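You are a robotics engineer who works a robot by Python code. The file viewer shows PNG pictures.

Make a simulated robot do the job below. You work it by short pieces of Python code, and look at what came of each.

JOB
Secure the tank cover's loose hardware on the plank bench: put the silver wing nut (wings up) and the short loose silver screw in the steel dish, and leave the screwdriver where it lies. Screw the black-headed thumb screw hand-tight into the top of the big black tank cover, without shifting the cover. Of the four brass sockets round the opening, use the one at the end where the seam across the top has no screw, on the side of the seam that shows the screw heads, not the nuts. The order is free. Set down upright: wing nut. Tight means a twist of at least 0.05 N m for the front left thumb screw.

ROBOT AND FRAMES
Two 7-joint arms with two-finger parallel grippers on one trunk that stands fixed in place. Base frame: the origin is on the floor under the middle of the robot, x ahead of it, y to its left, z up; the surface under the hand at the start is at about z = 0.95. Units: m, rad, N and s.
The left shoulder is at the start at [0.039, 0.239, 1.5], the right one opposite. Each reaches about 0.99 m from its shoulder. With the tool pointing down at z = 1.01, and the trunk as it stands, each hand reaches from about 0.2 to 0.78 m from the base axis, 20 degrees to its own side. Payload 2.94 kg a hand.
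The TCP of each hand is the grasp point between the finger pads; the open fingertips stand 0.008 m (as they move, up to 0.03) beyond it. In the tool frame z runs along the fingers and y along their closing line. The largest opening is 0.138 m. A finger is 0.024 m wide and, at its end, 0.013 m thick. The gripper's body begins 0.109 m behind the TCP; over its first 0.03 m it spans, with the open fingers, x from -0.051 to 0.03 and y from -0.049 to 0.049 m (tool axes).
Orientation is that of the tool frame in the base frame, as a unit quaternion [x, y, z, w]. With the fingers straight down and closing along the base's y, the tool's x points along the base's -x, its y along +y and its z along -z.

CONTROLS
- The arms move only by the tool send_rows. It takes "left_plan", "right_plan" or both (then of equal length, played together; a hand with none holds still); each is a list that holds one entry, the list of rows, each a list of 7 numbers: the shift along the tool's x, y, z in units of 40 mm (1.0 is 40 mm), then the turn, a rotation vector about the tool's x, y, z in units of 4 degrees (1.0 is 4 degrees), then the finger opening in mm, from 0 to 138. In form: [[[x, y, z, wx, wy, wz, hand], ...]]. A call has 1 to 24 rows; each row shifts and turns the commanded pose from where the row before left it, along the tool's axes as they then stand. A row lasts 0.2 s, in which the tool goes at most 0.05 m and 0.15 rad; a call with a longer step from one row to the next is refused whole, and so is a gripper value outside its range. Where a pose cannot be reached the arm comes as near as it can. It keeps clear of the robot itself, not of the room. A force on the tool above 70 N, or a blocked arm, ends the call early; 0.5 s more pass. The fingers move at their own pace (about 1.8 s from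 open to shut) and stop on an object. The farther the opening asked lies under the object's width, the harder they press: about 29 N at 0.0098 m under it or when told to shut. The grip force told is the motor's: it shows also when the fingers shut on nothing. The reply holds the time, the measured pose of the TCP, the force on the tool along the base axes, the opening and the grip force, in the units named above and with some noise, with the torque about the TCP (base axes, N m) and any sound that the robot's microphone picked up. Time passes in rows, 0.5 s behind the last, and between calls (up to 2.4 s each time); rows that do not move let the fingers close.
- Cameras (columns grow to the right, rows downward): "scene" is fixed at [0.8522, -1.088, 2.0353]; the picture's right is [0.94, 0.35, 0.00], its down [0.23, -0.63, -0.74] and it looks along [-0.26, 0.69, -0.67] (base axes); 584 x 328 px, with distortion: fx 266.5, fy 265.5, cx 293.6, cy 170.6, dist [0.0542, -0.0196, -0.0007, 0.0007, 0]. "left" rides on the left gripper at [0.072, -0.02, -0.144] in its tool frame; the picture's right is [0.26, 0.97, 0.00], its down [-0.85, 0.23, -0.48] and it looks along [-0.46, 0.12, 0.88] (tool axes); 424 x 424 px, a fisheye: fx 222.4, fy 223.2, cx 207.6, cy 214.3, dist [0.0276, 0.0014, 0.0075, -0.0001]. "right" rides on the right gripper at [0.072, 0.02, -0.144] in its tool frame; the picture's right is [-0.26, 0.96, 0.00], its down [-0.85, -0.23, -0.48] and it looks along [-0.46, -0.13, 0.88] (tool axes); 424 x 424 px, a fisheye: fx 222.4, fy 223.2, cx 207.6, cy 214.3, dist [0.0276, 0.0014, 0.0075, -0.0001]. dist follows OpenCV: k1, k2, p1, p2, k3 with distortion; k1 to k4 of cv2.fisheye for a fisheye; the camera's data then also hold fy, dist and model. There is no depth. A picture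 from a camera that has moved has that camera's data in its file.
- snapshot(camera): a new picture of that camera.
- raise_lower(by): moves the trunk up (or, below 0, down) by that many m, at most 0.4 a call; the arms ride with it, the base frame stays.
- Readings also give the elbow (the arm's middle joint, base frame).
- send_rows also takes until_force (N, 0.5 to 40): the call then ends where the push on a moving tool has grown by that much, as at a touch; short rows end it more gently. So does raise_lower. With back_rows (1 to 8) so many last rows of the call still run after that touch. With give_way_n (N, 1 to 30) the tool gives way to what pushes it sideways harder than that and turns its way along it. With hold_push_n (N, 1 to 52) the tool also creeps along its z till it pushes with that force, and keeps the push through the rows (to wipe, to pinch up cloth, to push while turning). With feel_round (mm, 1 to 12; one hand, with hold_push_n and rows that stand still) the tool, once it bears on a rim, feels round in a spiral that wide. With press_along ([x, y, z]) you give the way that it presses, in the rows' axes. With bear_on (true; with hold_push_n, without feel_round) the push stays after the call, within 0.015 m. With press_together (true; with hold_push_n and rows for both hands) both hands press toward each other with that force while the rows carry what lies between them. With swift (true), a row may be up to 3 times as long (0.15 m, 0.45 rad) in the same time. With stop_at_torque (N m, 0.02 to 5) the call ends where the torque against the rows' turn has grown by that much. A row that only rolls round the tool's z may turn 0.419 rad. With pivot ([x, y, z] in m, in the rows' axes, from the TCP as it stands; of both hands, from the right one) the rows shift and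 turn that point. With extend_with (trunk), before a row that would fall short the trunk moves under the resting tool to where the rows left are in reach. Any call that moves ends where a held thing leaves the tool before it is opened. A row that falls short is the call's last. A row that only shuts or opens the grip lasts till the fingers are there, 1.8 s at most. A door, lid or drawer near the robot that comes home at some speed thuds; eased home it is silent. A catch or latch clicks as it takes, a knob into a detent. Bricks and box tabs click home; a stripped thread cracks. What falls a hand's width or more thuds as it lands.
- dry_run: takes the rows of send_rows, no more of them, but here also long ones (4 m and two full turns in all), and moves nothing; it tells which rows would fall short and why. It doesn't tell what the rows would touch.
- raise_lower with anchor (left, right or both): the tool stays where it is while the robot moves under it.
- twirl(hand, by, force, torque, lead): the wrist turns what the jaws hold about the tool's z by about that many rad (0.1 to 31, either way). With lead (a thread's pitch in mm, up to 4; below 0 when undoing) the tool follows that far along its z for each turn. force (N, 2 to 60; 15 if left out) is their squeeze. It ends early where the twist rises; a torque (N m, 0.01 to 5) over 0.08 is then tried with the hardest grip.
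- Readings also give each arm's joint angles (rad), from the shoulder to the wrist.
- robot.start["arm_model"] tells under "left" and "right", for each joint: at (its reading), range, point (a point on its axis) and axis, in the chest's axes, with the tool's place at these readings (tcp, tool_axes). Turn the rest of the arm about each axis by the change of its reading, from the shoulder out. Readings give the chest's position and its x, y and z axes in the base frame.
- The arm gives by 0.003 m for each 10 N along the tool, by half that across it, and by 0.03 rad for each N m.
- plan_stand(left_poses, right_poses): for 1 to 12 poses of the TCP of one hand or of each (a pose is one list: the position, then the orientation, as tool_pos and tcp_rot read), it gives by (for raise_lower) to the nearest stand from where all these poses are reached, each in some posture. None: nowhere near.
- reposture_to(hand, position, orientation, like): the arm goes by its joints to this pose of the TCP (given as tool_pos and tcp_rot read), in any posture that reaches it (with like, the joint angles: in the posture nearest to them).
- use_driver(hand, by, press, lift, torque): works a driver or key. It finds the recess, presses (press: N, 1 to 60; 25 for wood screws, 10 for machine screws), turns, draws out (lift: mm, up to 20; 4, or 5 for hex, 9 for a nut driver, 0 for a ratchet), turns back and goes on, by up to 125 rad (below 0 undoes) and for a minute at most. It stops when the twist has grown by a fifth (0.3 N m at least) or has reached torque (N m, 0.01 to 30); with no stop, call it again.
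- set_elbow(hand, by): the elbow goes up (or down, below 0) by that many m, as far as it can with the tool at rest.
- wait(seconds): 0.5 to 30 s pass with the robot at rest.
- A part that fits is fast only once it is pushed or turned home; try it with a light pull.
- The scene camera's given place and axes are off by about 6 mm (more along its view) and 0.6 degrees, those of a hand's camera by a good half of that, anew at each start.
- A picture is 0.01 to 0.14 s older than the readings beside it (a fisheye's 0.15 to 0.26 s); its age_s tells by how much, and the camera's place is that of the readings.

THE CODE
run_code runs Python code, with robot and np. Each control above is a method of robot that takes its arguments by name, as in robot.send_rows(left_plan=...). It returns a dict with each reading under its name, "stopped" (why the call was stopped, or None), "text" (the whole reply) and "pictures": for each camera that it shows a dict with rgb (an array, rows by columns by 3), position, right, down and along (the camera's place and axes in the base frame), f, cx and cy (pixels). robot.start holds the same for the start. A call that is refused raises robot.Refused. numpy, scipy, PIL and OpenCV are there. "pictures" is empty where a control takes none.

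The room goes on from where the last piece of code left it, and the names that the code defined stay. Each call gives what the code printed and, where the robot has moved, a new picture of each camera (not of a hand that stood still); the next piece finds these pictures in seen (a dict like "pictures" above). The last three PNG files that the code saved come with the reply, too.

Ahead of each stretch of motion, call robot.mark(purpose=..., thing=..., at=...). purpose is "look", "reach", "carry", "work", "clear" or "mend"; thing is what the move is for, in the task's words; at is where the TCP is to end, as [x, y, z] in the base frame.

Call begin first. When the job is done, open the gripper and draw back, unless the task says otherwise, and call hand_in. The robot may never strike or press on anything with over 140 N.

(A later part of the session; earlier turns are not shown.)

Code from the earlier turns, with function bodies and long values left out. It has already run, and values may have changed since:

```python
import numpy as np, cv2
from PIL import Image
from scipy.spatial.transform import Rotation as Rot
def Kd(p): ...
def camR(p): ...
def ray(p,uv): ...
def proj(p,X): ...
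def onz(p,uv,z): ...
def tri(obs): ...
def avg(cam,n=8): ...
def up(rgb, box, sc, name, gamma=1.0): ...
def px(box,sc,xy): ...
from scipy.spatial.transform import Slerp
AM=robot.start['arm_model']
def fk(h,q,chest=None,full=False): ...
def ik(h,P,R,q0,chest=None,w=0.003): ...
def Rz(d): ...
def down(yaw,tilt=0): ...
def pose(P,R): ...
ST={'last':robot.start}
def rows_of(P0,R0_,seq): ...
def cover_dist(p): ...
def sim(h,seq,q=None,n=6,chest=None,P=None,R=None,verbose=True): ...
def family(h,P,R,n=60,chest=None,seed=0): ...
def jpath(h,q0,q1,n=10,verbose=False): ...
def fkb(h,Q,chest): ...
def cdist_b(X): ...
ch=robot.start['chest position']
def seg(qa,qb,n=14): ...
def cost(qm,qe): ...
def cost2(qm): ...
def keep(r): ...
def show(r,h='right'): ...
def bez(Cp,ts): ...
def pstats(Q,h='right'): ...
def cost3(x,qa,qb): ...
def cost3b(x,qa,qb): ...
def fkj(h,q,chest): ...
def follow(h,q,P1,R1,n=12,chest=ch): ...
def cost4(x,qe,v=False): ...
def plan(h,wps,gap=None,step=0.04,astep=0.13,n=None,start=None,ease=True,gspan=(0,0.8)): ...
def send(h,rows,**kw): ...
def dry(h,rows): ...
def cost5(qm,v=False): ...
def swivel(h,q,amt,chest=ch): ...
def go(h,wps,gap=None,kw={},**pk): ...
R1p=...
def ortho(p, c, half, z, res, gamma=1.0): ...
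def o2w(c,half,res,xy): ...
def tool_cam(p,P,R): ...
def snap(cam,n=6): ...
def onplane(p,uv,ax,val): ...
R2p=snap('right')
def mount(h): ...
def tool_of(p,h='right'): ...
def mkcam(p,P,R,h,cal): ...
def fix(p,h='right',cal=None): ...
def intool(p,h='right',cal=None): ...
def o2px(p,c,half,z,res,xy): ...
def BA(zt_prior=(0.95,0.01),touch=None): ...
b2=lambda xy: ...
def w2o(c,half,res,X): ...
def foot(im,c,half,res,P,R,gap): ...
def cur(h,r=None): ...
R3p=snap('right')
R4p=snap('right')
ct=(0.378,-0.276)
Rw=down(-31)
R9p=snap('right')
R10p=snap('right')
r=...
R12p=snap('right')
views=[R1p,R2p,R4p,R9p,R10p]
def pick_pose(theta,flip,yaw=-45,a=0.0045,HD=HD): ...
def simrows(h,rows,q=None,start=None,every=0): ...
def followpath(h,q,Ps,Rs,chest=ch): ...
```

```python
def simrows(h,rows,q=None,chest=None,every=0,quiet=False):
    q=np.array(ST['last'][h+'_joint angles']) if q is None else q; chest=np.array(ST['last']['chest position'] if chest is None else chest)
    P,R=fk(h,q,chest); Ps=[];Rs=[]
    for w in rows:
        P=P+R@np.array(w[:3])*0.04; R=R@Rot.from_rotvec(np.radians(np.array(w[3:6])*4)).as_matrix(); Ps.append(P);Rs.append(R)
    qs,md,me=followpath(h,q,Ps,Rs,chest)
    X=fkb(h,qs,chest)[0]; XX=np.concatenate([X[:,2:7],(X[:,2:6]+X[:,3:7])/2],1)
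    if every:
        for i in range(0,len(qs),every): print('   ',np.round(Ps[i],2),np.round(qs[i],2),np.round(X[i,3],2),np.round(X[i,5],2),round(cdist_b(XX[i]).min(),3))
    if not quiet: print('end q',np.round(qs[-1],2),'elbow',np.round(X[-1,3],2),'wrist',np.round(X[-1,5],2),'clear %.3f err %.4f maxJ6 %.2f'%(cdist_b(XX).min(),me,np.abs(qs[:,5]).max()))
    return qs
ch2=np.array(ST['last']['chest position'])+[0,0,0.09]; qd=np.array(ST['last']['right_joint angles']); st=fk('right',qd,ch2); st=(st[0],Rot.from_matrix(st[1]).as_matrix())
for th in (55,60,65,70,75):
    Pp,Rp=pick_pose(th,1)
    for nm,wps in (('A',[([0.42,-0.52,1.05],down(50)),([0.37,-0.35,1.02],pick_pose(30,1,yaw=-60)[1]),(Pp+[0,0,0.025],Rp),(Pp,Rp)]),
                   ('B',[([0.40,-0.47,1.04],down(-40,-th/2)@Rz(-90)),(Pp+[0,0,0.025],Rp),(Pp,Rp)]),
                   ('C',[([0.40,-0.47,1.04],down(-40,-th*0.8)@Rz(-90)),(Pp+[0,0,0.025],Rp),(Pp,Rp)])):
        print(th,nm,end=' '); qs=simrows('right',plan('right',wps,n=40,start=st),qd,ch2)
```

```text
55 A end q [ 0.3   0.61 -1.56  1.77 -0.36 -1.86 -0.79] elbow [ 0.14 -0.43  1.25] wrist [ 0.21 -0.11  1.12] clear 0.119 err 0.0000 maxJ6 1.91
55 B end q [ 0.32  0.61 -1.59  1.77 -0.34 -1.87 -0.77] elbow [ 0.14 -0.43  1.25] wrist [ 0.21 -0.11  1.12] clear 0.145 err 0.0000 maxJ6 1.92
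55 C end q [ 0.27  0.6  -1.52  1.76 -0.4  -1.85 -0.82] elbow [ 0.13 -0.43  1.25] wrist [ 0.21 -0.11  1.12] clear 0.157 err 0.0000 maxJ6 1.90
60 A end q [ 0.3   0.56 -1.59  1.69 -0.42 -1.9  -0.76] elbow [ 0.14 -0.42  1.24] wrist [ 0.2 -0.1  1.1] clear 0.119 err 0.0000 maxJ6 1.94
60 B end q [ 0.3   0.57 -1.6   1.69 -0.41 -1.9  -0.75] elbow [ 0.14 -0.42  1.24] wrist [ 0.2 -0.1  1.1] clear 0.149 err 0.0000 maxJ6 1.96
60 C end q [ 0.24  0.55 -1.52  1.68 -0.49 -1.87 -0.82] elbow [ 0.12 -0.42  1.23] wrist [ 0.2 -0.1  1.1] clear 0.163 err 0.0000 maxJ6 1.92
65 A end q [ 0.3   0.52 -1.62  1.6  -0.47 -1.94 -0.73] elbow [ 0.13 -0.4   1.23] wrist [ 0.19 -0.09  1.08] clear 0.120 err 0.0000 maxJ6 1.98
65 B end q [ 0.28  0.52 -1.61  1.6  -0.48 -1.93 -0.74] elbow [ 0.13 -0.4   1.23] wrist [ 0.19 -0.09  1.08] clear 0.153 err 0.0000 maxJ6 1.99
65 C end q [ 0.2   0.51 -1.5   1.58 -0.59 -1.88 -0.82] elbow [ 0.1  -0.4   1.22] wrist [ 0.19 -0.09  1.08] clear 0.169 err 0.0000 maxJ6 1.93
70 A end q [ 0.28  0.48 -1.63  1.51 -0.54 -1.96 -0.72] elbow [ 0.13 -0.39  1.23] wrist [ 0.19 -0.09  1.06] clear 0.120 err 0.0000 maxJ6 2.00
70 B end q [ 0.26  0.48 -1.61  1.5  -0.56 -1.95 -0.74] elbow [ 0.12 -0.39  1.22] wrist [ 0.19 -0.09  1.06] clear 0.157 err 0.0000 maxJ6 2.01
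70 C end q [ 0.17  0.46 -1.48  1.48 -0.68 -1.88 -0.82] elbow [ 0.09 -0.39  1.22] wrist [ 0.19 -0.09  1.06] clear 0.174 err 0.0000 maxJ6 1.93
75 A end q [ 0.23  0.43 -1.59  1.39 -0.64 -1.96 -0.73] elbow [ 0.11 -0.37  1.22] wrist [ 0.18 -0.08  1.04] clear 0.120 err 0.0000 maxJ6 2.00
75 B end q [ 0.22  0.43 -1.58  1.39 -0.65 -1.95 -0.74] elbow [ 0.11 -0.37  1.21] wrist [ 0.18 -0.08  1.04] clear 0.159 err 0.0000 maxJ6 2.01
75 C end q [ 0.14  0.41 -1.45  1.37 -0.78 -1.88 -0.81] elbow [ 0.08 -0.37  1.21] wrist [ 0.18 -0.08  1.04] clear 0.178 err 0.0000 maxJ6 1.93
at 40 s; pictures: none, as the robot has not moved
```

```python
th=70; al=20
Pp,Rp=pick_pose(th,1)
wC=[([0.40,-0.47,1.04],down(-40,-th*0.8)@Rz(-90)),(Pp+[0,0,0.025],Rp),(Pp,Rp)]
qp=simrows('right',plan('right',wC,n=40,start=st),qd,ch2,every=4)[-1]
SK=np.array([0.667,-0.163,1.50])
for psi in (45,90,120):
    Rs_=down(psi,-al); Ps_=SK+[0,0,0.03]-Rs_[:,2]*0.03
    wps=[(Pp+[0,-0.01,0.03],Rp),([0.42,-0.50,1.12],down(125,-45)),([0.48,-0.52,1.38],down(psi,-20)),([0.53,-0.42,1.59],down(psi,-10)),(Ps_+[0,0,0.03],Rs_),(Ps_,Rs_)]
    print('psi',psi); qs=simrows('right',plan('right',wps,n=40,start=(Pp,Rp)),qp,ch2,every=4)
```

```text
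[ 0.46 -0.69  1.09] [ 0.24  1.07 -0.22  1.31  1.07 -1.47  0.47] [ 0.12 -0.57  1.39] [ 0.46 -0.68  1.34] 0.405
    [ 0.45 -0.64  1.08] [ 0.04  1.09 -0.29  1.68  0.8  -1.36  0.55] [ 0.06 -0.58  1.38] [ 0.42 -0.58  1.32] 0.323
    [ 0.43 -0.6   1.07] [-0.1   1.07 -0.4   1.89  0.4  -1.26  0.62] [ 0.02 -0.57  1.37] [ 0.36 -0.5   1.29] 0.268
    [ 0.42 -0.55  1.06] [-0.18  1.03 -0.56  1.96 -0.03 -1.21  0.63] [-0.01 -0.56  1.35] [ 0.3  -0.43  1.25] 0.244
    [ 0.41 -0.51  1.05] [-0.18  0.99 -0.73  1.94 -0.38 -1.22  0.56] [-0.01 -0.55  1.34] [ 0.26 -0.37  1.21] 0.232
    [ 0.4  -0.46  1.04] [-0.13  0.95 -0.9   1.91 -0.57 -1.31  0.38] [-0.   -0.54  1.32] [ 0.23 -0.33  1.18] 0.218
    [ 0.39 -0.42  1.03] [-0.06  0.89 -1.06  1.89 -0.65 -1.46  0.11] [ 0.02 -0.52  1.3 ] [ 0.22 -0.28  1.16] 0.201
    [ 0.38 -0.37  1.03] [ 0.02  0.8  -1.19  1.85 -0.69 -1.62 -0.2 ] [ 0.04 -0.5   1.28] [ 0.21 -0.22  1.15] 0.185
    [ 0.37 -0.32  1.02] [ 0.09  0.68 -1.32  1.78 -0.71 -1.78 -0.51] [ 0.06 -0.46  1.25] [ 0.2  -0.16  1.13] 0.175
    [ 0.36 -0.27  1.01] [ 0.16  0.55 -1.43  1.67 -0.71 -1.91 -0.8 ] [ 0.09 -0.42  1.23] [ 0.19 -0.11  1.11] 0.175
end q [ 0.17  0.46 -1.48  1.48 -0.68 -1.88 -0.82] elbow [ 0.09 -0.39  1.22] wrist [ 0.19 -0.09  1.06] clear 0.174 err 0.0000 maxJ6 1.93
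psi 45
    [ 0.36 -0.26  0.99] [ 0.17  0.5  -1.47  1.57 -0.69 -1.92 -0.86] [ 0.09 -0.4   1.22] [ 0.19 -0.09  1.08] 0.177
    [ 0.37 -0.36  1.06] [ 0.16  0.98 -1.23  2.19 -0.19 -1.66 -1.11] [ 0.08 -0.54  1.33] [ 0.24 -0.24  1.25] 0.168
    [ 0.38 -0.42  1.07] [ 0.27  1.34 -0.95  2.21  0.79 -1.23 -1.47] [ 0.1  -0.6   1.46] [ 0.36 -0.39  1.33] 0.182
    [ 0.4  -0.47  1.09] [ 0.5   1.31 -0.88  1.66  1.72 -1.38 -2.1 ] [ 0.16 -0.59  1.48] [ 0.48 -0.54  1.32] 0.258
    [ 0.42 -0.5   1.13] [ 0.64  1.15 -0.83  1.03  2.09 -1.77 -2.17] [ 0.21 -0.56  1.45] [ 0.52 -0.67  1.31] 0.351
    [ 0.44 -0.51  1.21] [ 0.51  1.47 -0.74  1.36  2.34 -1.43 -1.64] [ 0.13 -0.61  1.53] [ 0.45 -0.69  1.4 ] 0.38
    [ 0.47 -0.52  1.31] [ 0.52  1.83 -0.74  1.83  2.23 -1.01 -0.93] [ 0.07 -0.61  1.65] [ 0.41 -0.63  1.54] 0.343
    [ 0.5  -0.5   1.48] [ 0.85  1.75 -0.55  1.9   1.91 -1.52 -0.26] [ 0.1  -0.61  1.66] [ 0.45 -0.54  1.72] 0.305
    [ 0.54 -0.39  1.59] [ 1.3   1.36 -0.56  1.72  1.85 -1.98 -0.02] [ 0.24 -0.56  1.64] [ 0.51 -0.43  1.84] 0.312
    [ 0.62 -0.24  1.59] [ 1.45  1.03 -0.67  1.63  1.69 -1.87  0.16] [ 0.34 -0.47  1.64] [ 0.57 -0.29  1.84] 0.259
end q [ 1.44  0.9  -0.72  1.6   1.58 -1.76  0.22] elbow [ 0.36 -0.44  1.62] wrist [ 0.6  -0.23  1.8 ] clear 0.167 err 0.0000 maxJ6 1.98
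psi 90
    [ 0.36 -0.26  0.99] [ 0.17  0.49 -1.47  1.56 -0.69 -1.91 -0.86] [ 0.09 -0.4   1.22] [ 0.19 -0.09  1.08] 0.177
    [ 0.36 -0.34  1.05] [ 0.15  0.91 -1.26  2.14 -0.29 -1.71 -1.07] [ 0.08 -0.53  1.31] [ 0.23 -0.22  1.23] 0.168
    [ 0.38 -0.39  1.06] [ 0.2   1.25 -0.98  2.26  0.52 -1.32 -1.29] [ 0.09 -0.59  1.42] [ 0.32 -0.35  1.31] 0.173
    [ 0.39 -0.44  1.07] [ 0.39  1.36 -0.87  1.93  1.45 -1.22 -1.86] [ 0.13 -0.6   1.48] [ 0.43 -0.48  1.33] 0.222
    [ 0.41 -0.49  1.1 ] [ 0.59  1.17 -0.85  1.22  1.95 -1.67 -2.27] [ 0.2  -0.57  1.45] [ 0.52 -0.62  1.3 ] 0.312
    [ 0.45 -0.51  1.22] [ 0.62  1.41 -0.75  1.38  2.15 -1.6  -1.82] [ 0.16 -0.6   1.53] [ 0.5  -0.66  1.43] 0.35
    [ 0.48 -0.52  1.38] [ 0.77  1.66 -0.68  1.68  2.07 -1.52 -1.31] [ 0.12 -0.61  1.62] [ 0.48 -0.61  1.62] 0.319
    [ 0.51 -0.48  1.53] [ 1.13  1.56 -0.62  1.68  1.96 -1.87 -1.  ] [ 0.17 -0.59  1.64] [ 0.5  -0.53  1.78] 0.321
    [ 0.56 -0.37  1.59] [ 1.46  1.28 -0.76  1.54  1.96 -1.99 -0.82] [ 0.27 -0.53  1.66] [ 0.56 -0.42  1.84] 0.303
    [ 0.64 -0.23  1.59] [ 1.57  0.97 -0.81  1.32  1.88 -1.91 -0.73] [ 0.35 -0.44  1.66] [ 0.64 -0.31  1.83] 0.26
end q [ 1.56  0.85 -0.83  1.25  1.83 -1.82 -0.72] elbow [ 0.37 -0.41  1.65] wrist [ 0.67 -0.26  1.8 ] clear 0.166 err 0.0000 maxJ6 2.01
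psi 120
    [ 0.36 -0.26  0.99] [ 0.17  0.49 -1.47  1.55 -0.69 -1.91 -0.86] [ 0.09 -0.4   1.22] [ 0.19 -0.09  1.08] 0.177
    [ 0.36 -0.34  1.05] [ 0.13  0.88 -1.24  2.13 -0.31 -1.72 -1.01] [ 0.08 -0.52  1.3 ] [ 0.23 -0.21  1.23] 0.166
    [ 0.38 -0.39  1.06] [ 0.14  1.22 -0.92  2.26  0.47 -1.34 -1.18] [ 0.08 -0.59  1.41] [ 0.32 -0.35  1.31] 0.174
    [ 0.39 -0.44  1.07] [ 0.29  1.36 -0.78  1.96  1.41 -1.18 -1.69] [ 0.11 -0.61  1.47] [ 0.41 -0.49  1.33] 0.23
    [ 0.41 -0.49  1.1 ] [ 0.53  1.17 -0.76  1.25  1.94 -1.65 -2.18] [ 0.18 -0.57  1.44] [ 0.51 -0.62  1.3 ] 0.317
    [ 0.45 -0.51  1.24] [ 0.67  1.34 -0.7   1.34  2.02 -1.77 -1.99] [ 0.18 -0.59  1.51] [ 0.53 -0.64  1.45] 0.332
    [ 0.48 -0.52  1.39] [ 0.85  1.51 -0.63  1.58  1.96 -1.81 -1.74] [ 0.17 -0.6   1.59] [ 0.52 -0.59  1.63] 0.303
    [ 0.51 -0.48  1.53] [ 1.26  1.48 -0.72  1.59  1.96 -2.01 -1.53] [ 0.2  -0.58  1.65] [ 0.53 -0.52  1.79] 0.317
    [ 0.56 -0.36  1.59] [ 1.64  1.26 -1.02  1.43  2.05 -1.99 -1.38] [ 0.28 -0.51  1.7 ] [ 0.59 -0.41  1.84] 0.298
    [ 0.64 -0.23  1.59] [ 1.73  0.89 -1.04  1.07  2.01 -1.97 -1.35] [ 0.36 -0.4   1.7 ] [ 0.68 -0.29  1.83] 0.26
end q [ 1.73  0.72 -1.06  0.89  1.97 -1.93 -1.4 ] elbow [ 0.39 -0.34  1.69] wrist [ 0.72 -0.25  1.8 ] clear 0.164 err 0.0000 maxJ6 2.01
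at 40 s; pictures: none, as the robot has not moved
```

```python
robot.mark(purpose='clear',thing='silver wing nut',at=[0.461,-0.691,1.085])
r=keep(robot.raise_lower(by=0.09)); show(r)
R13p=snap('right'); up(R13p['rgb'],(150,100,270,220),8,'a.png',1.3)
Pp,Rp=pick_pose(70,1)
wC=[([0.40,-0.47,1.045],down(-40,-56)@Rz(-90)),(Pp+[0,0,0.028]-Rp[:,2]*0.008,Rp)]
qs=simrows('right',plan('right',wC,n=40),every=8)
print(len(plan('right',wC)),dry('right',plan('right',wC+[(Pp,Rp)],n=24)))
```

```text
stopped: None | t 41.5 | pos [0.462, -0.6916, 1.0841] rot [0.271, 0.963, 0.0, 0.0] F [0.3, 1.2, 0.0] M [0.0, 0.01, -0.01] gap 0.024 gf 0.1
   q [0.264, 0.981, -0.105, 1.241, 0.981, -1.553, 0.408] elbow [0.1316, -0.5527, 1.3674] chest [-0.0002, -0.0007, 1.5579] []
    [ 0.46 -0.69  1.08] [ 0.24  0.98 -0.11  1.29  0.96 -1.55  0.42] [ 0.12 -0.55  1.36] [ 0.46 -0.68  1.34] 0.399
    [ 0.44 -0.6   1.07] [-0.08  0.98 -0.3   1.86  0.42 -1.35  0.48] [ 0.02 -0.56  1.34] [ 0.37 -0.51  1.3 ] 0.269
    [ 0.41 -0.52  1.05] [-0.21  0.94 -0.63  1.95 -0.32 -1.23  0.45] [-0.02 -0.54  1.33] [ 0.27 -0.38  1.22] 0.232
    [ 0.39 -0.42  1.04] [-0.12  0.86 -0.97  1.89 -0.69 -1.4   0.1 ] [-0.01 -0.52  1.29] [ 0.22 -0.28  1.16] 0.204
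    [ 0.37 -0.33  1.02] [ 0.02  0.65 -1.22  1.76 -0.76 -1.72 -0.49] [ 0.04 -0.45  1.24] [ 0.2  -0.17  1.13] 0.176
end q [ 0.12  0.47 -1.41  1.58 -0.77 -1.91 -0.93] elbow [ 0.07 -0.39  1.21] wrist [ 0.18 -0.08  1.09] clear 0.174 err 0.0000 maxJ6 1.91
27 every row is in reach
at 42 s; pictures: scene, right, left, a.png
```

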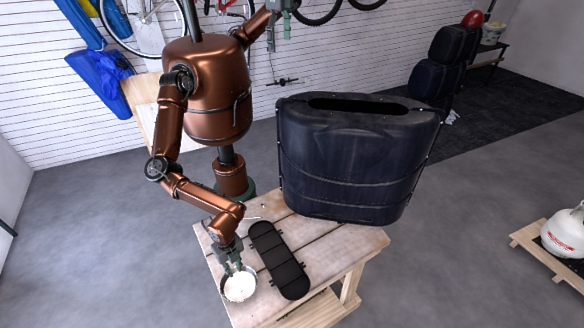

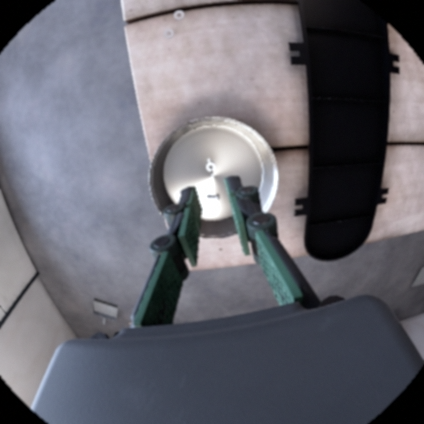

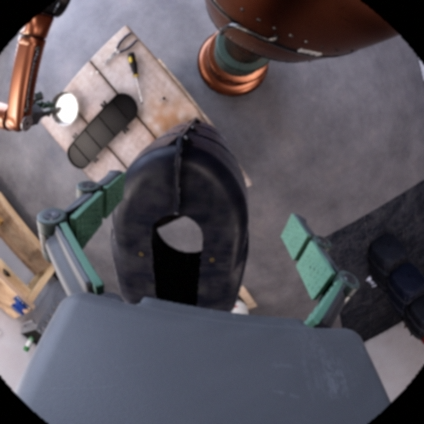

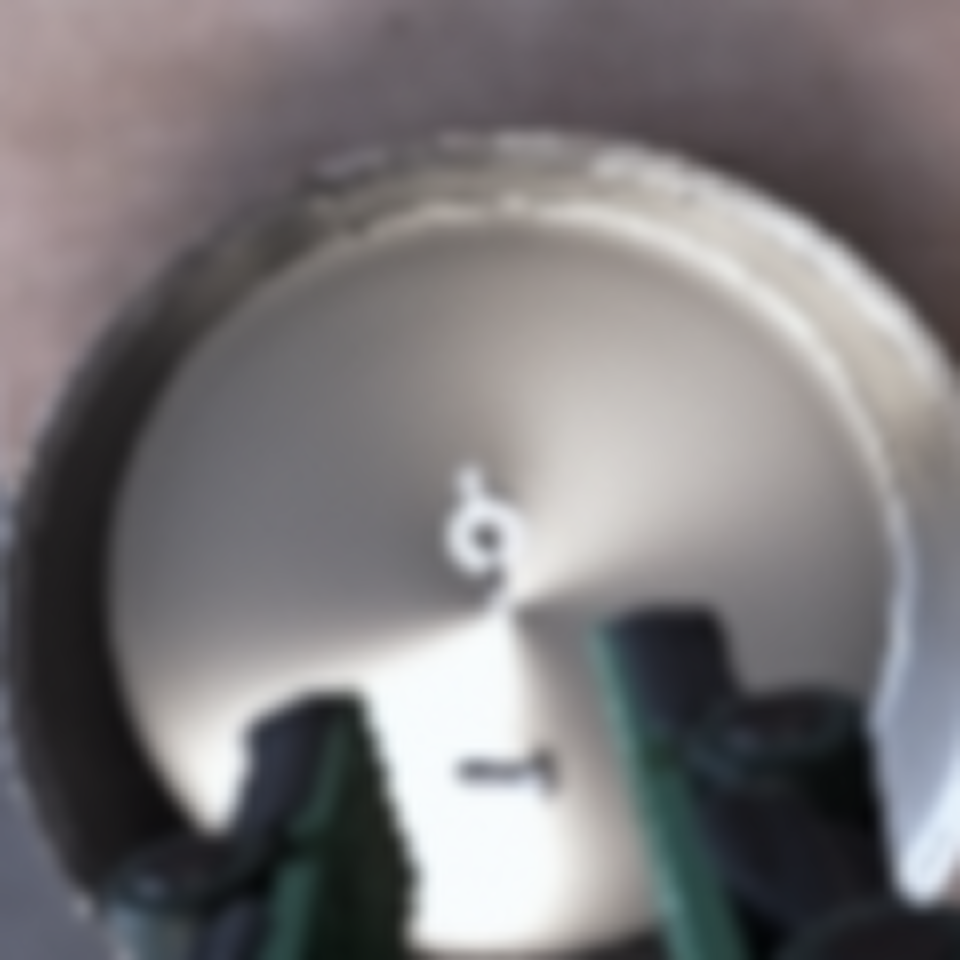

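```python
L1=snap('left')
robot.mark(purpose='reach',thing='black-headed thumb screw',at=[float(v) for v in Pp])
rows=plan('right',wC)
r=send('right',rows[:21])
R14p=snap('right'); print(tool_of(R14p)[0])
qs=simrows('right',plan('right',wC[1:]+[(Pp,Rp)],n=12),every=2)
Image.fromarray(ortho(fix(R14p),ct,0.03,0.955,0.0001,0.7)).save('a.png')
```

```text
stopped: None | t 46.4 | pos [0.3695, -0.3466, 1.024] rot [0.641, -0.558, 0.526, 0.019] F [0.1, -0.1, 0.8] M [0.0, -0.01, -0.01] gap 0.0246 gf 0.1
   q [-0.014, 0.703, -1.168, 1.812, -0.752, -1.655, -0.379] elbow [0.027, -0.4684, 1.2574] chest [0.0004, -0.0001, 1.5586] []
[ 0.3689 -0.3468  1.0255]
    [ 0.37 -0.34  1.02] [-0.01  0.68 -1.19  1.8  -0.76 -1.68 -0.42] [ 0.03 -0.46  1.25] [ 0.2  -0.18  1.14] 0.18
    [ 0.36 -0.3   1.02] [ 0.03  0.61 -1.25  1.77 -0.78 -1.76 -0.55] [ 0.04 -0.44  1.24] [ 0.19 -0.14  1.13] 0.178
    [ 0.36 -0.28  1.02] [ 0.05  0.56 -1.3   1.72 -0.79 -1.82 -0.67] [ 0.05 -0.42  1.23] [ 0.19 -0.12  1.12] 0.178
    [ 0.35 -0.27  1.02] [ 0.08  0.52 -1.34  1.68 -0.79 -1.87 -0.79] [ 0.06 -0.41  1.22] [ 0.18 -0.1   1.11] 0.179
    [ 0.35 -0.25  1.01] [ 0.11  0.48 -1.38  1.62 -0.78 -1.9  -0.9 ] [ 0.07 -0.39  1.22] [ 0.18 -0.08  1.1 ] 0.18
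    [ 0.36 -0.25  0.98] [ 0.12  0.45 -1.4   1.49 -0.76 -1.86 -0.89] [ 0.07 -0.38  1.21] [ 0.18 -0.08  1.07] 0.177
end q [ 0.12  0.44 -1.41  1.46 -0.75 -1.84 -0.87] elbow [ 0.07 -0.38  1.21] wrist [ 0.19 -0.09  1.06] clear 0.176 err 0.0000 maxJ6 1.90
at 46 s; pictures: scene, right, a.png
```

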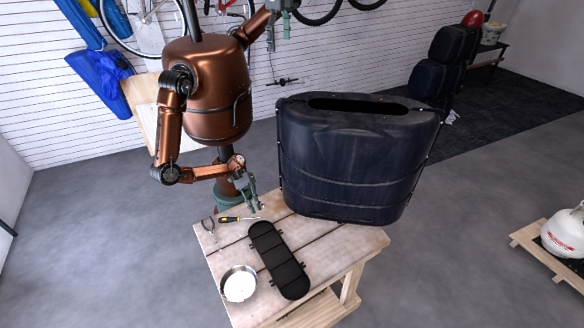

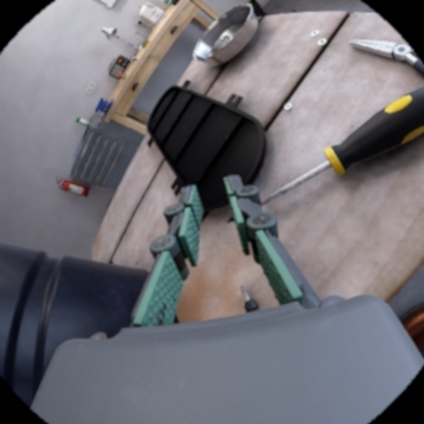

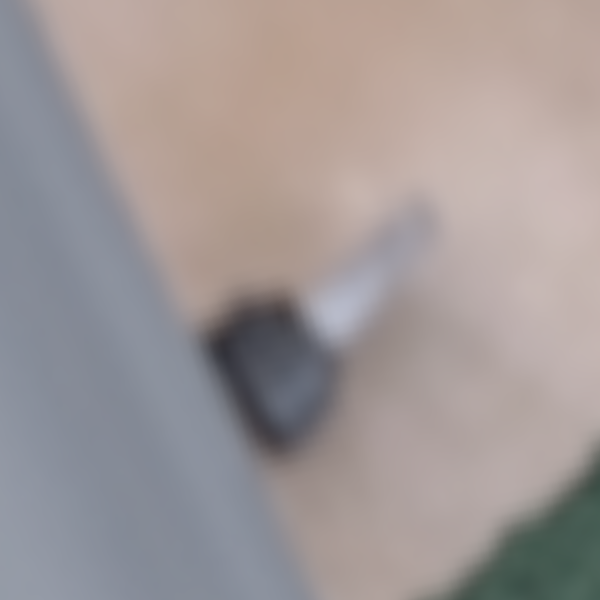

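```python
r=go('right',[(Pp+[0,0,0.022]-Rp[:,2]*0.004,Rp)])
R15p=snap('right'); print(tool_of(R15p)[0],Pp)
Image.fromarray(ortho(fix(R15p),ct,0.03,0.956,0.0001,0.7)).save('a.png'); up(R15p['rgb'],(160,150,270,250),10,'b.png',0.8)
```

```text
7 rows
stopped: None | t 48.3 | pos [0.3545, -0.2549, 0.9945] rot [0.758, -0.314, 0.528, 0.22] F [0.9, -0.2, -0.1] M [-0.01, 0.01, 0.0] gap 0.0246 gf 0.1
   q [-0.002, 0.414, -1.23, 1.527, -0.923, -1.768, -1.016] elbow [0.0306, -0.373, 1.2045] chest [0.0004, -0.0002, 1.5585] []
[ 0.3529 -0.2538  0.9943] [ 0.3565 -0.2575  0.9717]
at 48 s; pictures: scene, right, a.png, b.png
```

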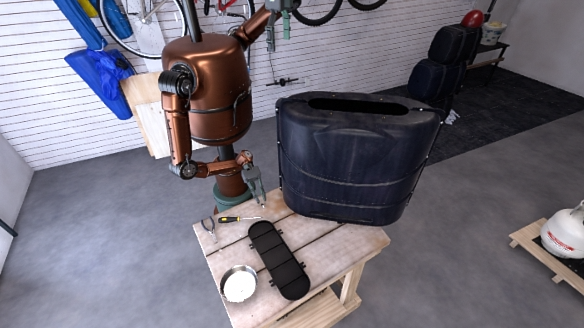

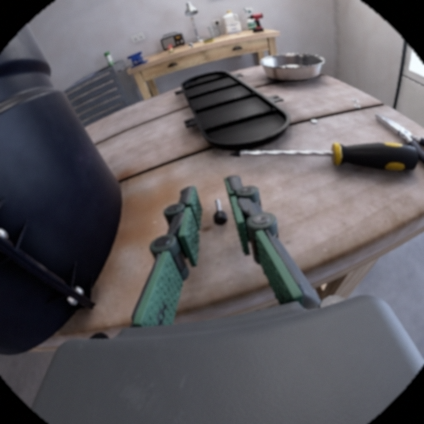

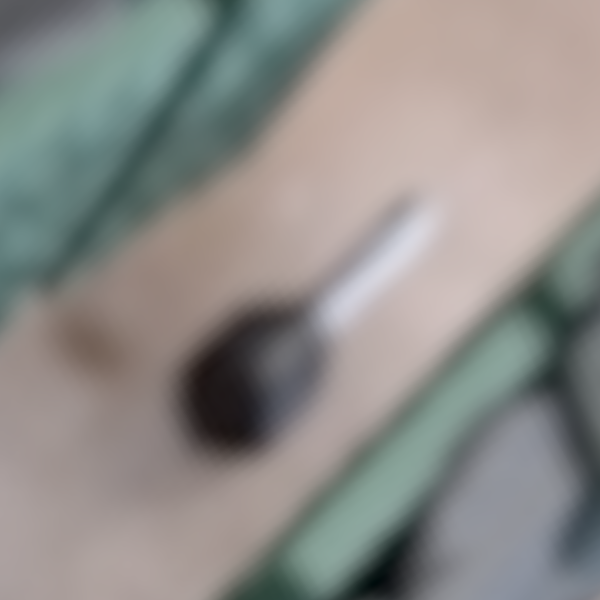

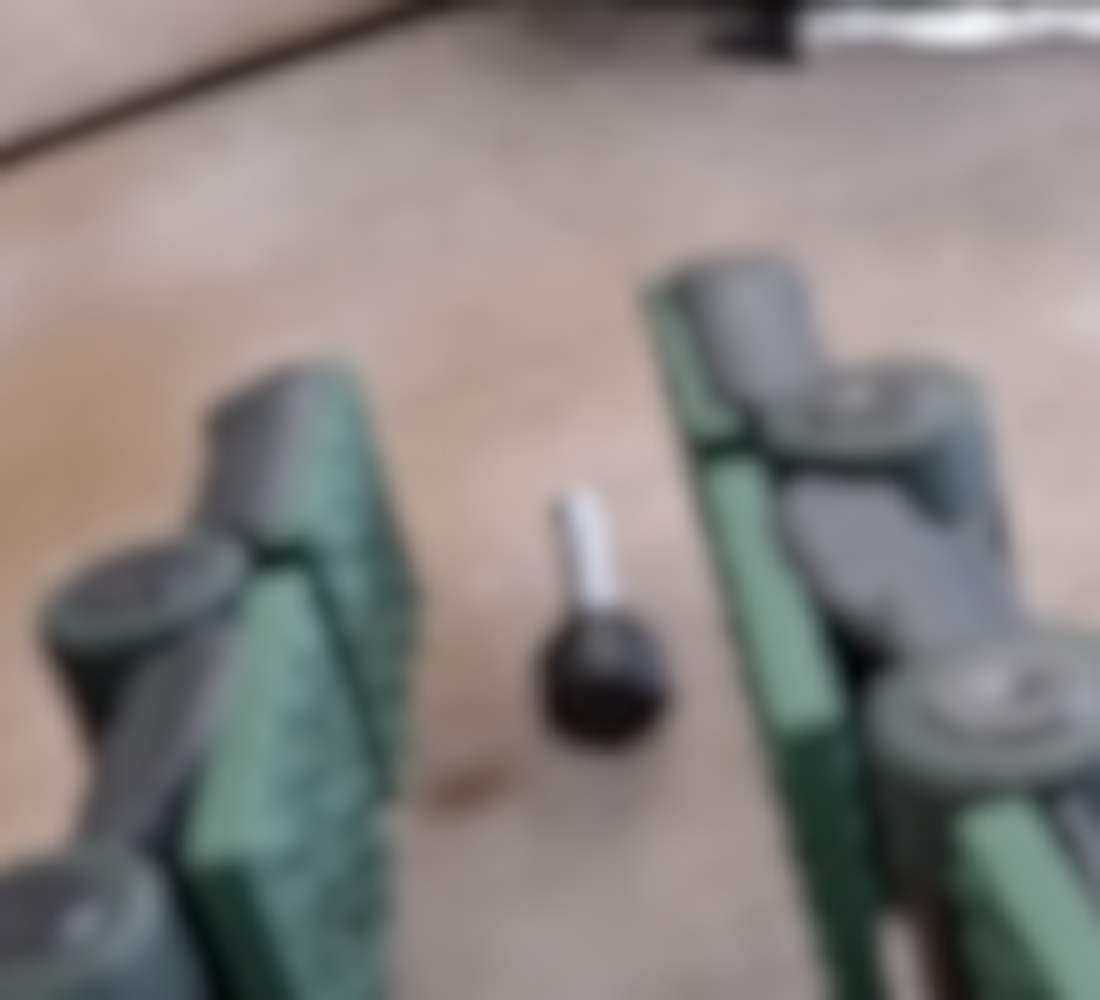

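```python
up(R15p['rgb'],(0,215,110,325),10,'a.png',0.7)
def cyl_pts(c0,d,r,l0,l1,n=40):
    a=np.cross(d,[0.3,0.5,0.8]);a/=np.linalg.norm(a);b=np.cross(d,a);t=np.linspace(0,2*np.pi,n)[:,None]
    ring=r*(np.cos(t)*a+np.sin(t)*b); return np.vstack([c0+d*l0+ring,c0+d*l1+ring])
SM=dict(rh=0.006,hh=0.009,rs=0.0023,ls=0.019)
def draw_screw(cam,c0,d,box=None,sc=14,gamma=0.7,extra=[],hw=22):
    if box is None:
        u=proj(cam,c0+d*0.01)[0]; box=(int(u[0])-hw,int(u[1])-hw,int(u[0])+hw,int(u[1])+hw)
    a=np.asarray(cam['rgb'],np.float32)[box[1]:box[3],box[0]:box[2]]; a=255*(a/255)**gamma
    im=np.clip(cv2.resize(a,None,fx=sc,fy=sc,interpolation=cv2.INTER_CUBIC),0,255).astype(np.uint8)
    T=lambda uv:((uv-box[:2]+.5)*sc-.5).round().astype(np.int32)
    for pts in [cyl_pts(c0,d,SM['rh'],-SM['hh']/2,SM['hh']/2),cyl_pts(c0,d,SM['rs'],SM['hh']/2,SM['hh']/2+SM['ls'])]:
        cv2.polylines(im,[cv2.convexHull(T(proj(cam,pts)))],True,(255,0,0),1)
    for pts in extra: cv2.polylines(im,[T(proj(cam,pts))],True,(0,255,255),1)
    return im
d0=np.array([np.cos(np.radians(-45)),np.sin(np.radians(-45)),0])
HD=np.array([0.3712,-0.2718,0.956])
Image.fromarray(np.vstack([np.hstack([draw_screw(fix(p),HD,d0) for p in vv]) for vv in ((R3p,R4p,R1p),(R9p,R14p,R15p))])).save('b.png')
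```

```text
at 48 s; pictures: a.png, b.png
```

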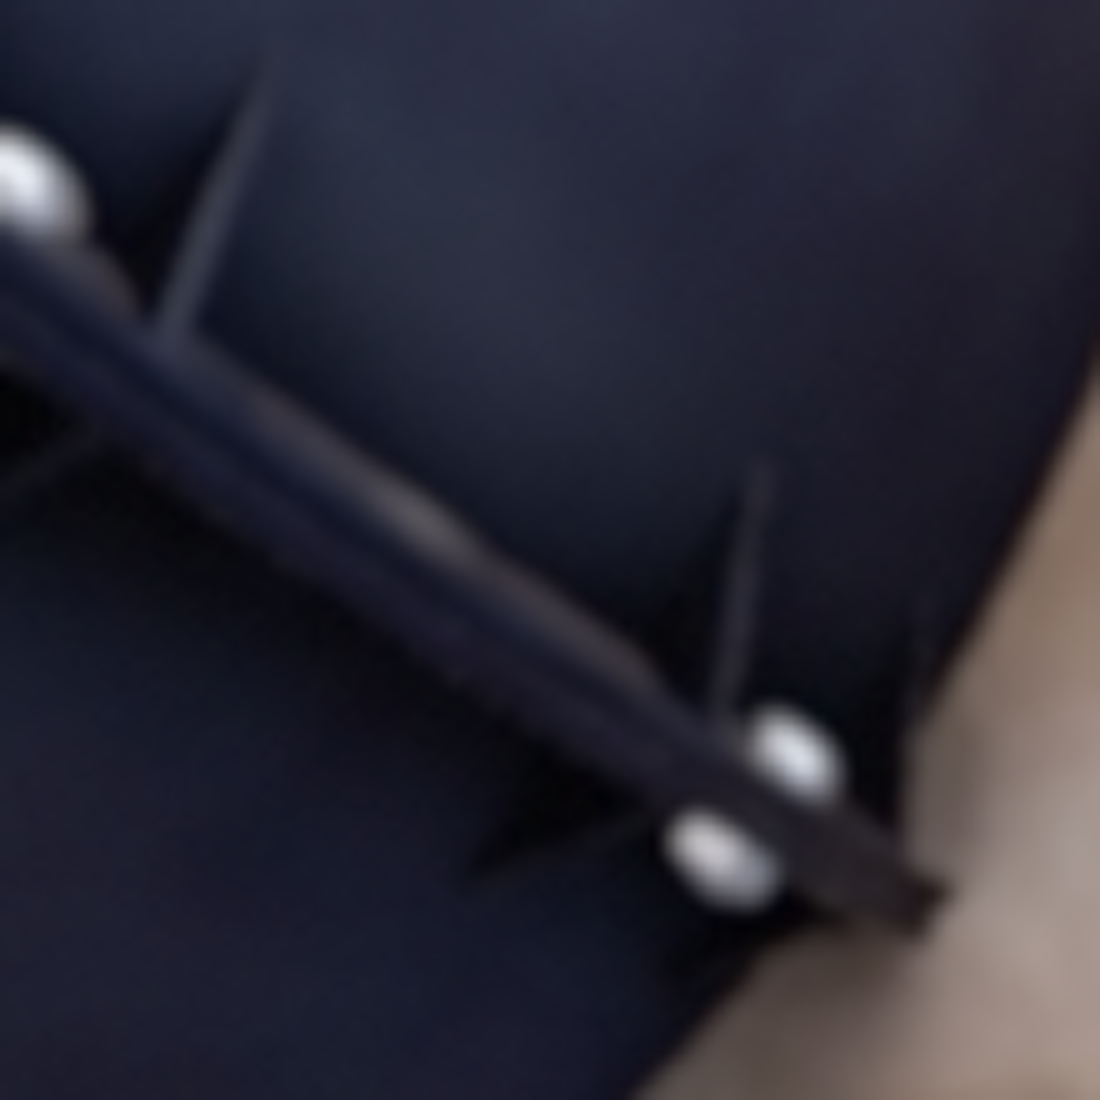

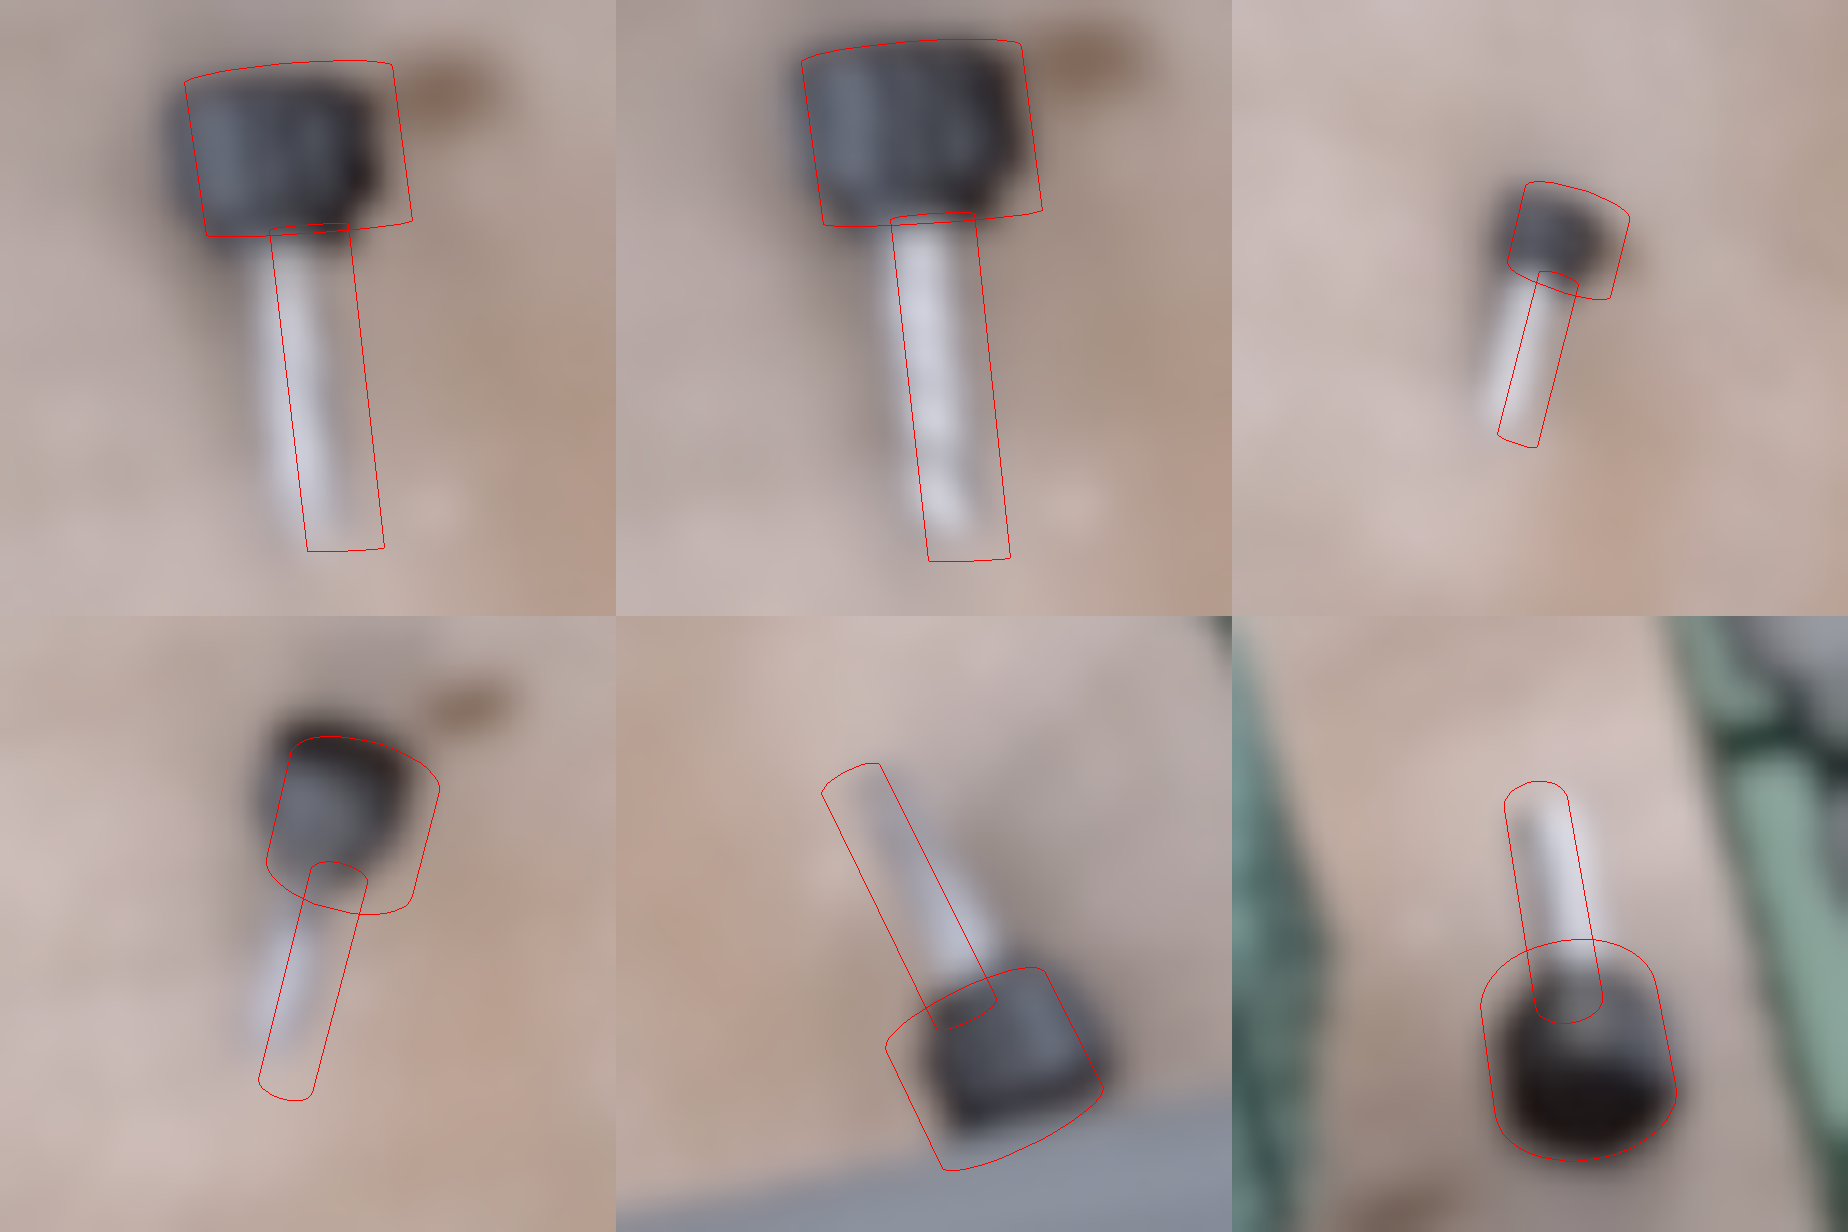

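```python
SM.update(rh=0.0057,rs=0.0021,ls=0.018)
HD=np.array([0.3705,-0.2725,0.9557]); Pp,Rp=pick_pose(70,1,yaw=-46,HD=HD); print(Pp)
P,R=cur('right')
seq=[(P+(Pp+[0,0,0.006]-P)*t,Slerp([0,1],Rot.from_matrix([R,Rp]))(t).as_matrix(),21.) for t in (0.25,0.5,0.75,1)]+[(Pp+[0,0,dz],Rp,21.) for dz in np.arange(0.0048,-0.005,-0.0012)]
rows=rows_of(P,R,seq); d=dry('right',rows); print(d)
if 'every row' in d: r=send('right',rows,until_force=1.8)
R16p=snap('right',12); P,R=tool_of(R16p); print(P)
d0=np.array([np.cos(np.radians(-46)),np.sin(np.radians(-46)),0])
def pads(P,R,gap): return [np.array([P+R@np.array([x,s*gap/2,z]) for x,z in ((.0115,.0297),(-.0115,.0297),(-.0115,0.0),(.0115,0.0))]) for s in (1,-1)]
Image.fromarray(draw_screw(fix(R16p),HD,d0,extra=pads(P,R,0.0215),hw=36)).save('a.png'); print(R.T@(HD-P))
up(R16p['rgb'],(0,180,110,310),9,'b.png',0.8)
```

```text
[ 0.3559 -0.2574  0.9717]
every row is in reach
stopped: stopped in row 11 (right hand): the force on the tool changed by as much as was asked; the commanded pose now lies on the row's line, as far along as the tool got | t 50.9 | pos [0.358, -0.2575, 0.9712] rot [0.754, -0.32, 0.528, 0.224] F [-0.7, 0.0, 1.1] M [-0.02, -0.04, 0.01] gap 0.0211 gf 0.0
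   q [0.007, 0.384, -1.222, 1.431, -0.911, -1.738, -0.962] elbow [0.0338, -0.3636, 1.2009] chest [0.0004, 0.0, 1.5585] []
[ 0.3569 -0.2578  0.971 ]
[-0.0076  0.0004  0.024 ]
at 51 s; pictures: scene, right, a.png, b.png
```

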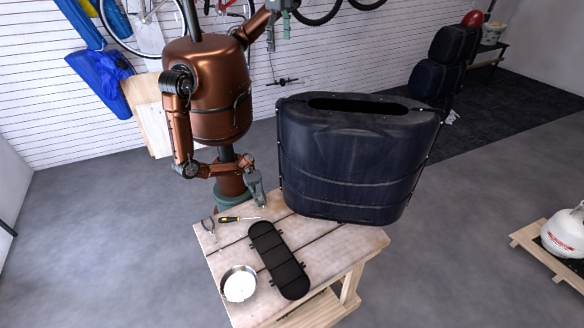

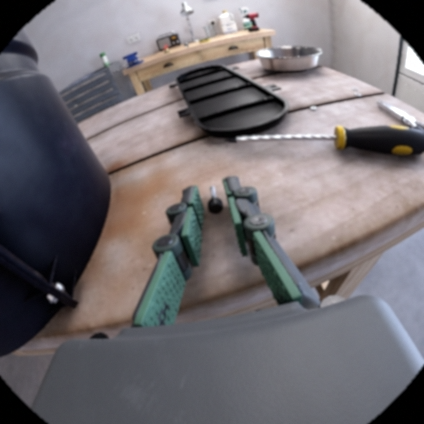

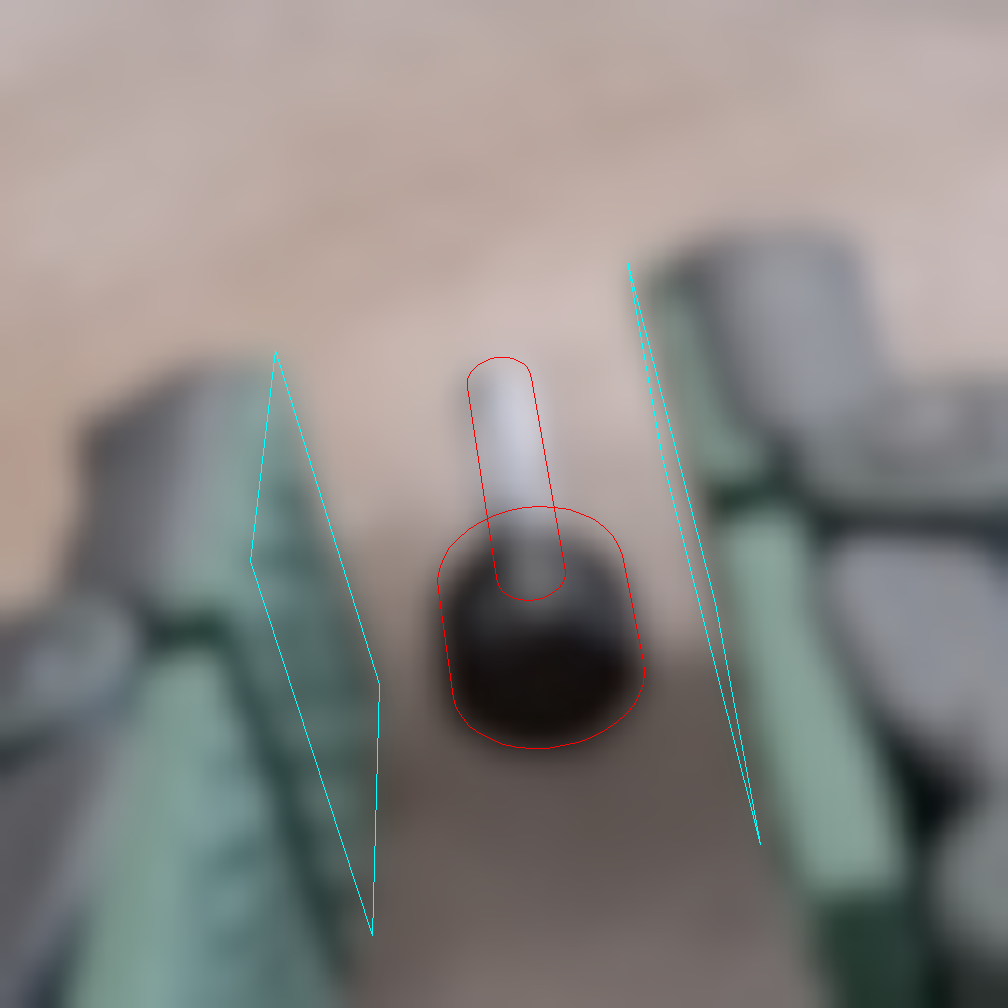

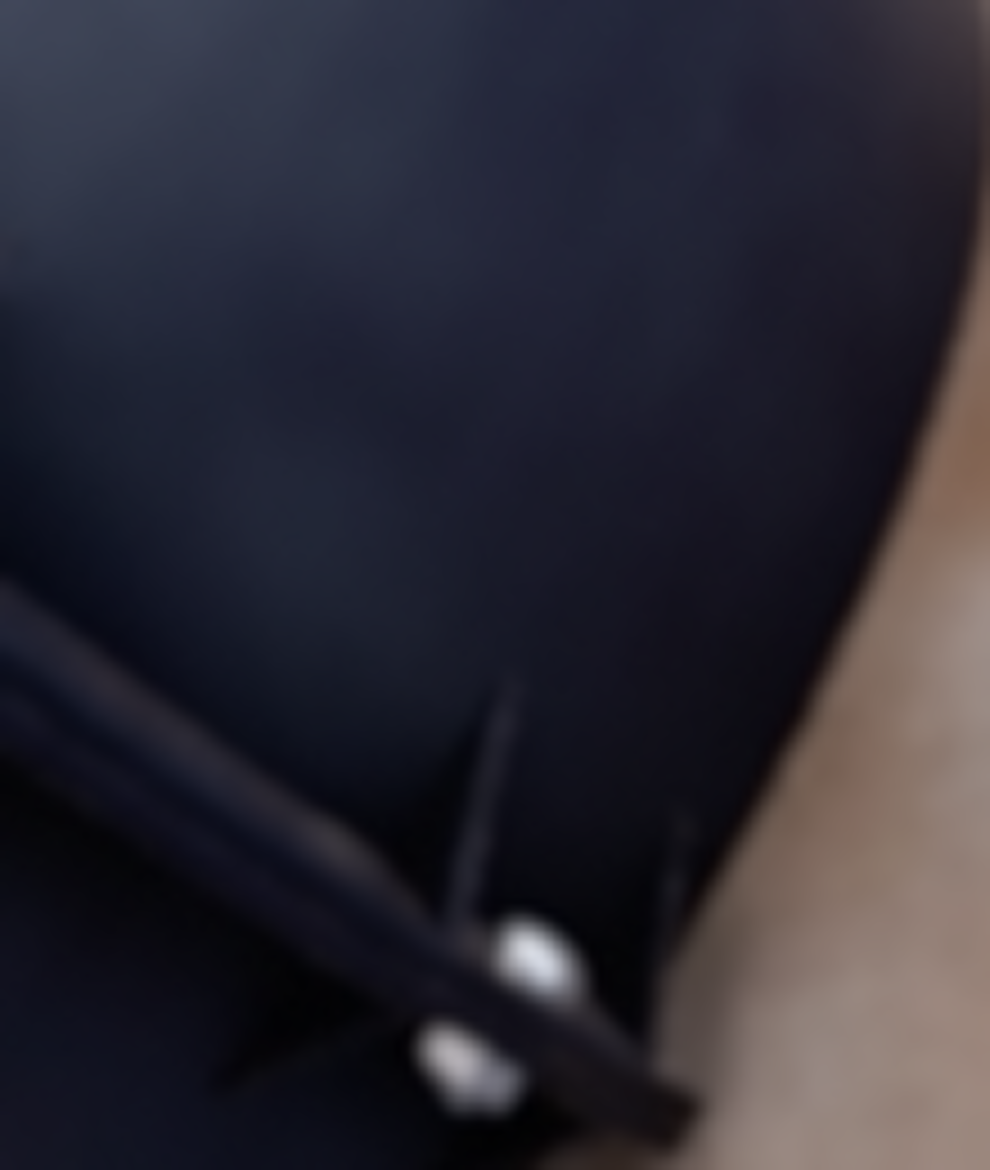

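```python
P,R=cur('right'); u=R.T@np.array([0,0,0.0003])/0.04
r=send('right',[[*map(float,u),0,0,0,17.],[0,0,0,0,0,0,12.5],[0,0,0,0,0,0,3.]])
R17p=snap('right',12); P,R=tool_of(R17p); print(P)
ht=np.array([-0.0078,0,0.024]); dt=R.T@d0; dt[1]=0; dt/=np.linalg.norm(dt); print(dt)
I3=np.eye(3);Z3=np.zeros(3)
Image.fromarray(draw_screw(intool(R17p),ht,dt,extra=pads(Z3,I3,0.0115),hw=36)).save('a.png')
up(R17p['rgb'],(35,270,85,320),20,'b.png',1.3)
```

```text
stopped: None | t 52.4 | pos [0.3559, -0.2584, 0.9729] rot [0.755, -0.32, 0.527, 0.224] F [-0.3, -0.1, 0.0] M [-0.01, 0.01, 0.01] gap 0.0121 gf 25.7
   q [0.005, 0.386, -1.222, 1.438, -0.911, -1.74, -0.963] elbow [0.0332, -0.3632, 1.2016] chest [0.0006, 0.0001, 1.5585] []
[ 0.3568 -0.2584  0.9735]
[0.3419 0.     0.9397]
at 52 s; pictures: scene, right, a.png, b.png
```

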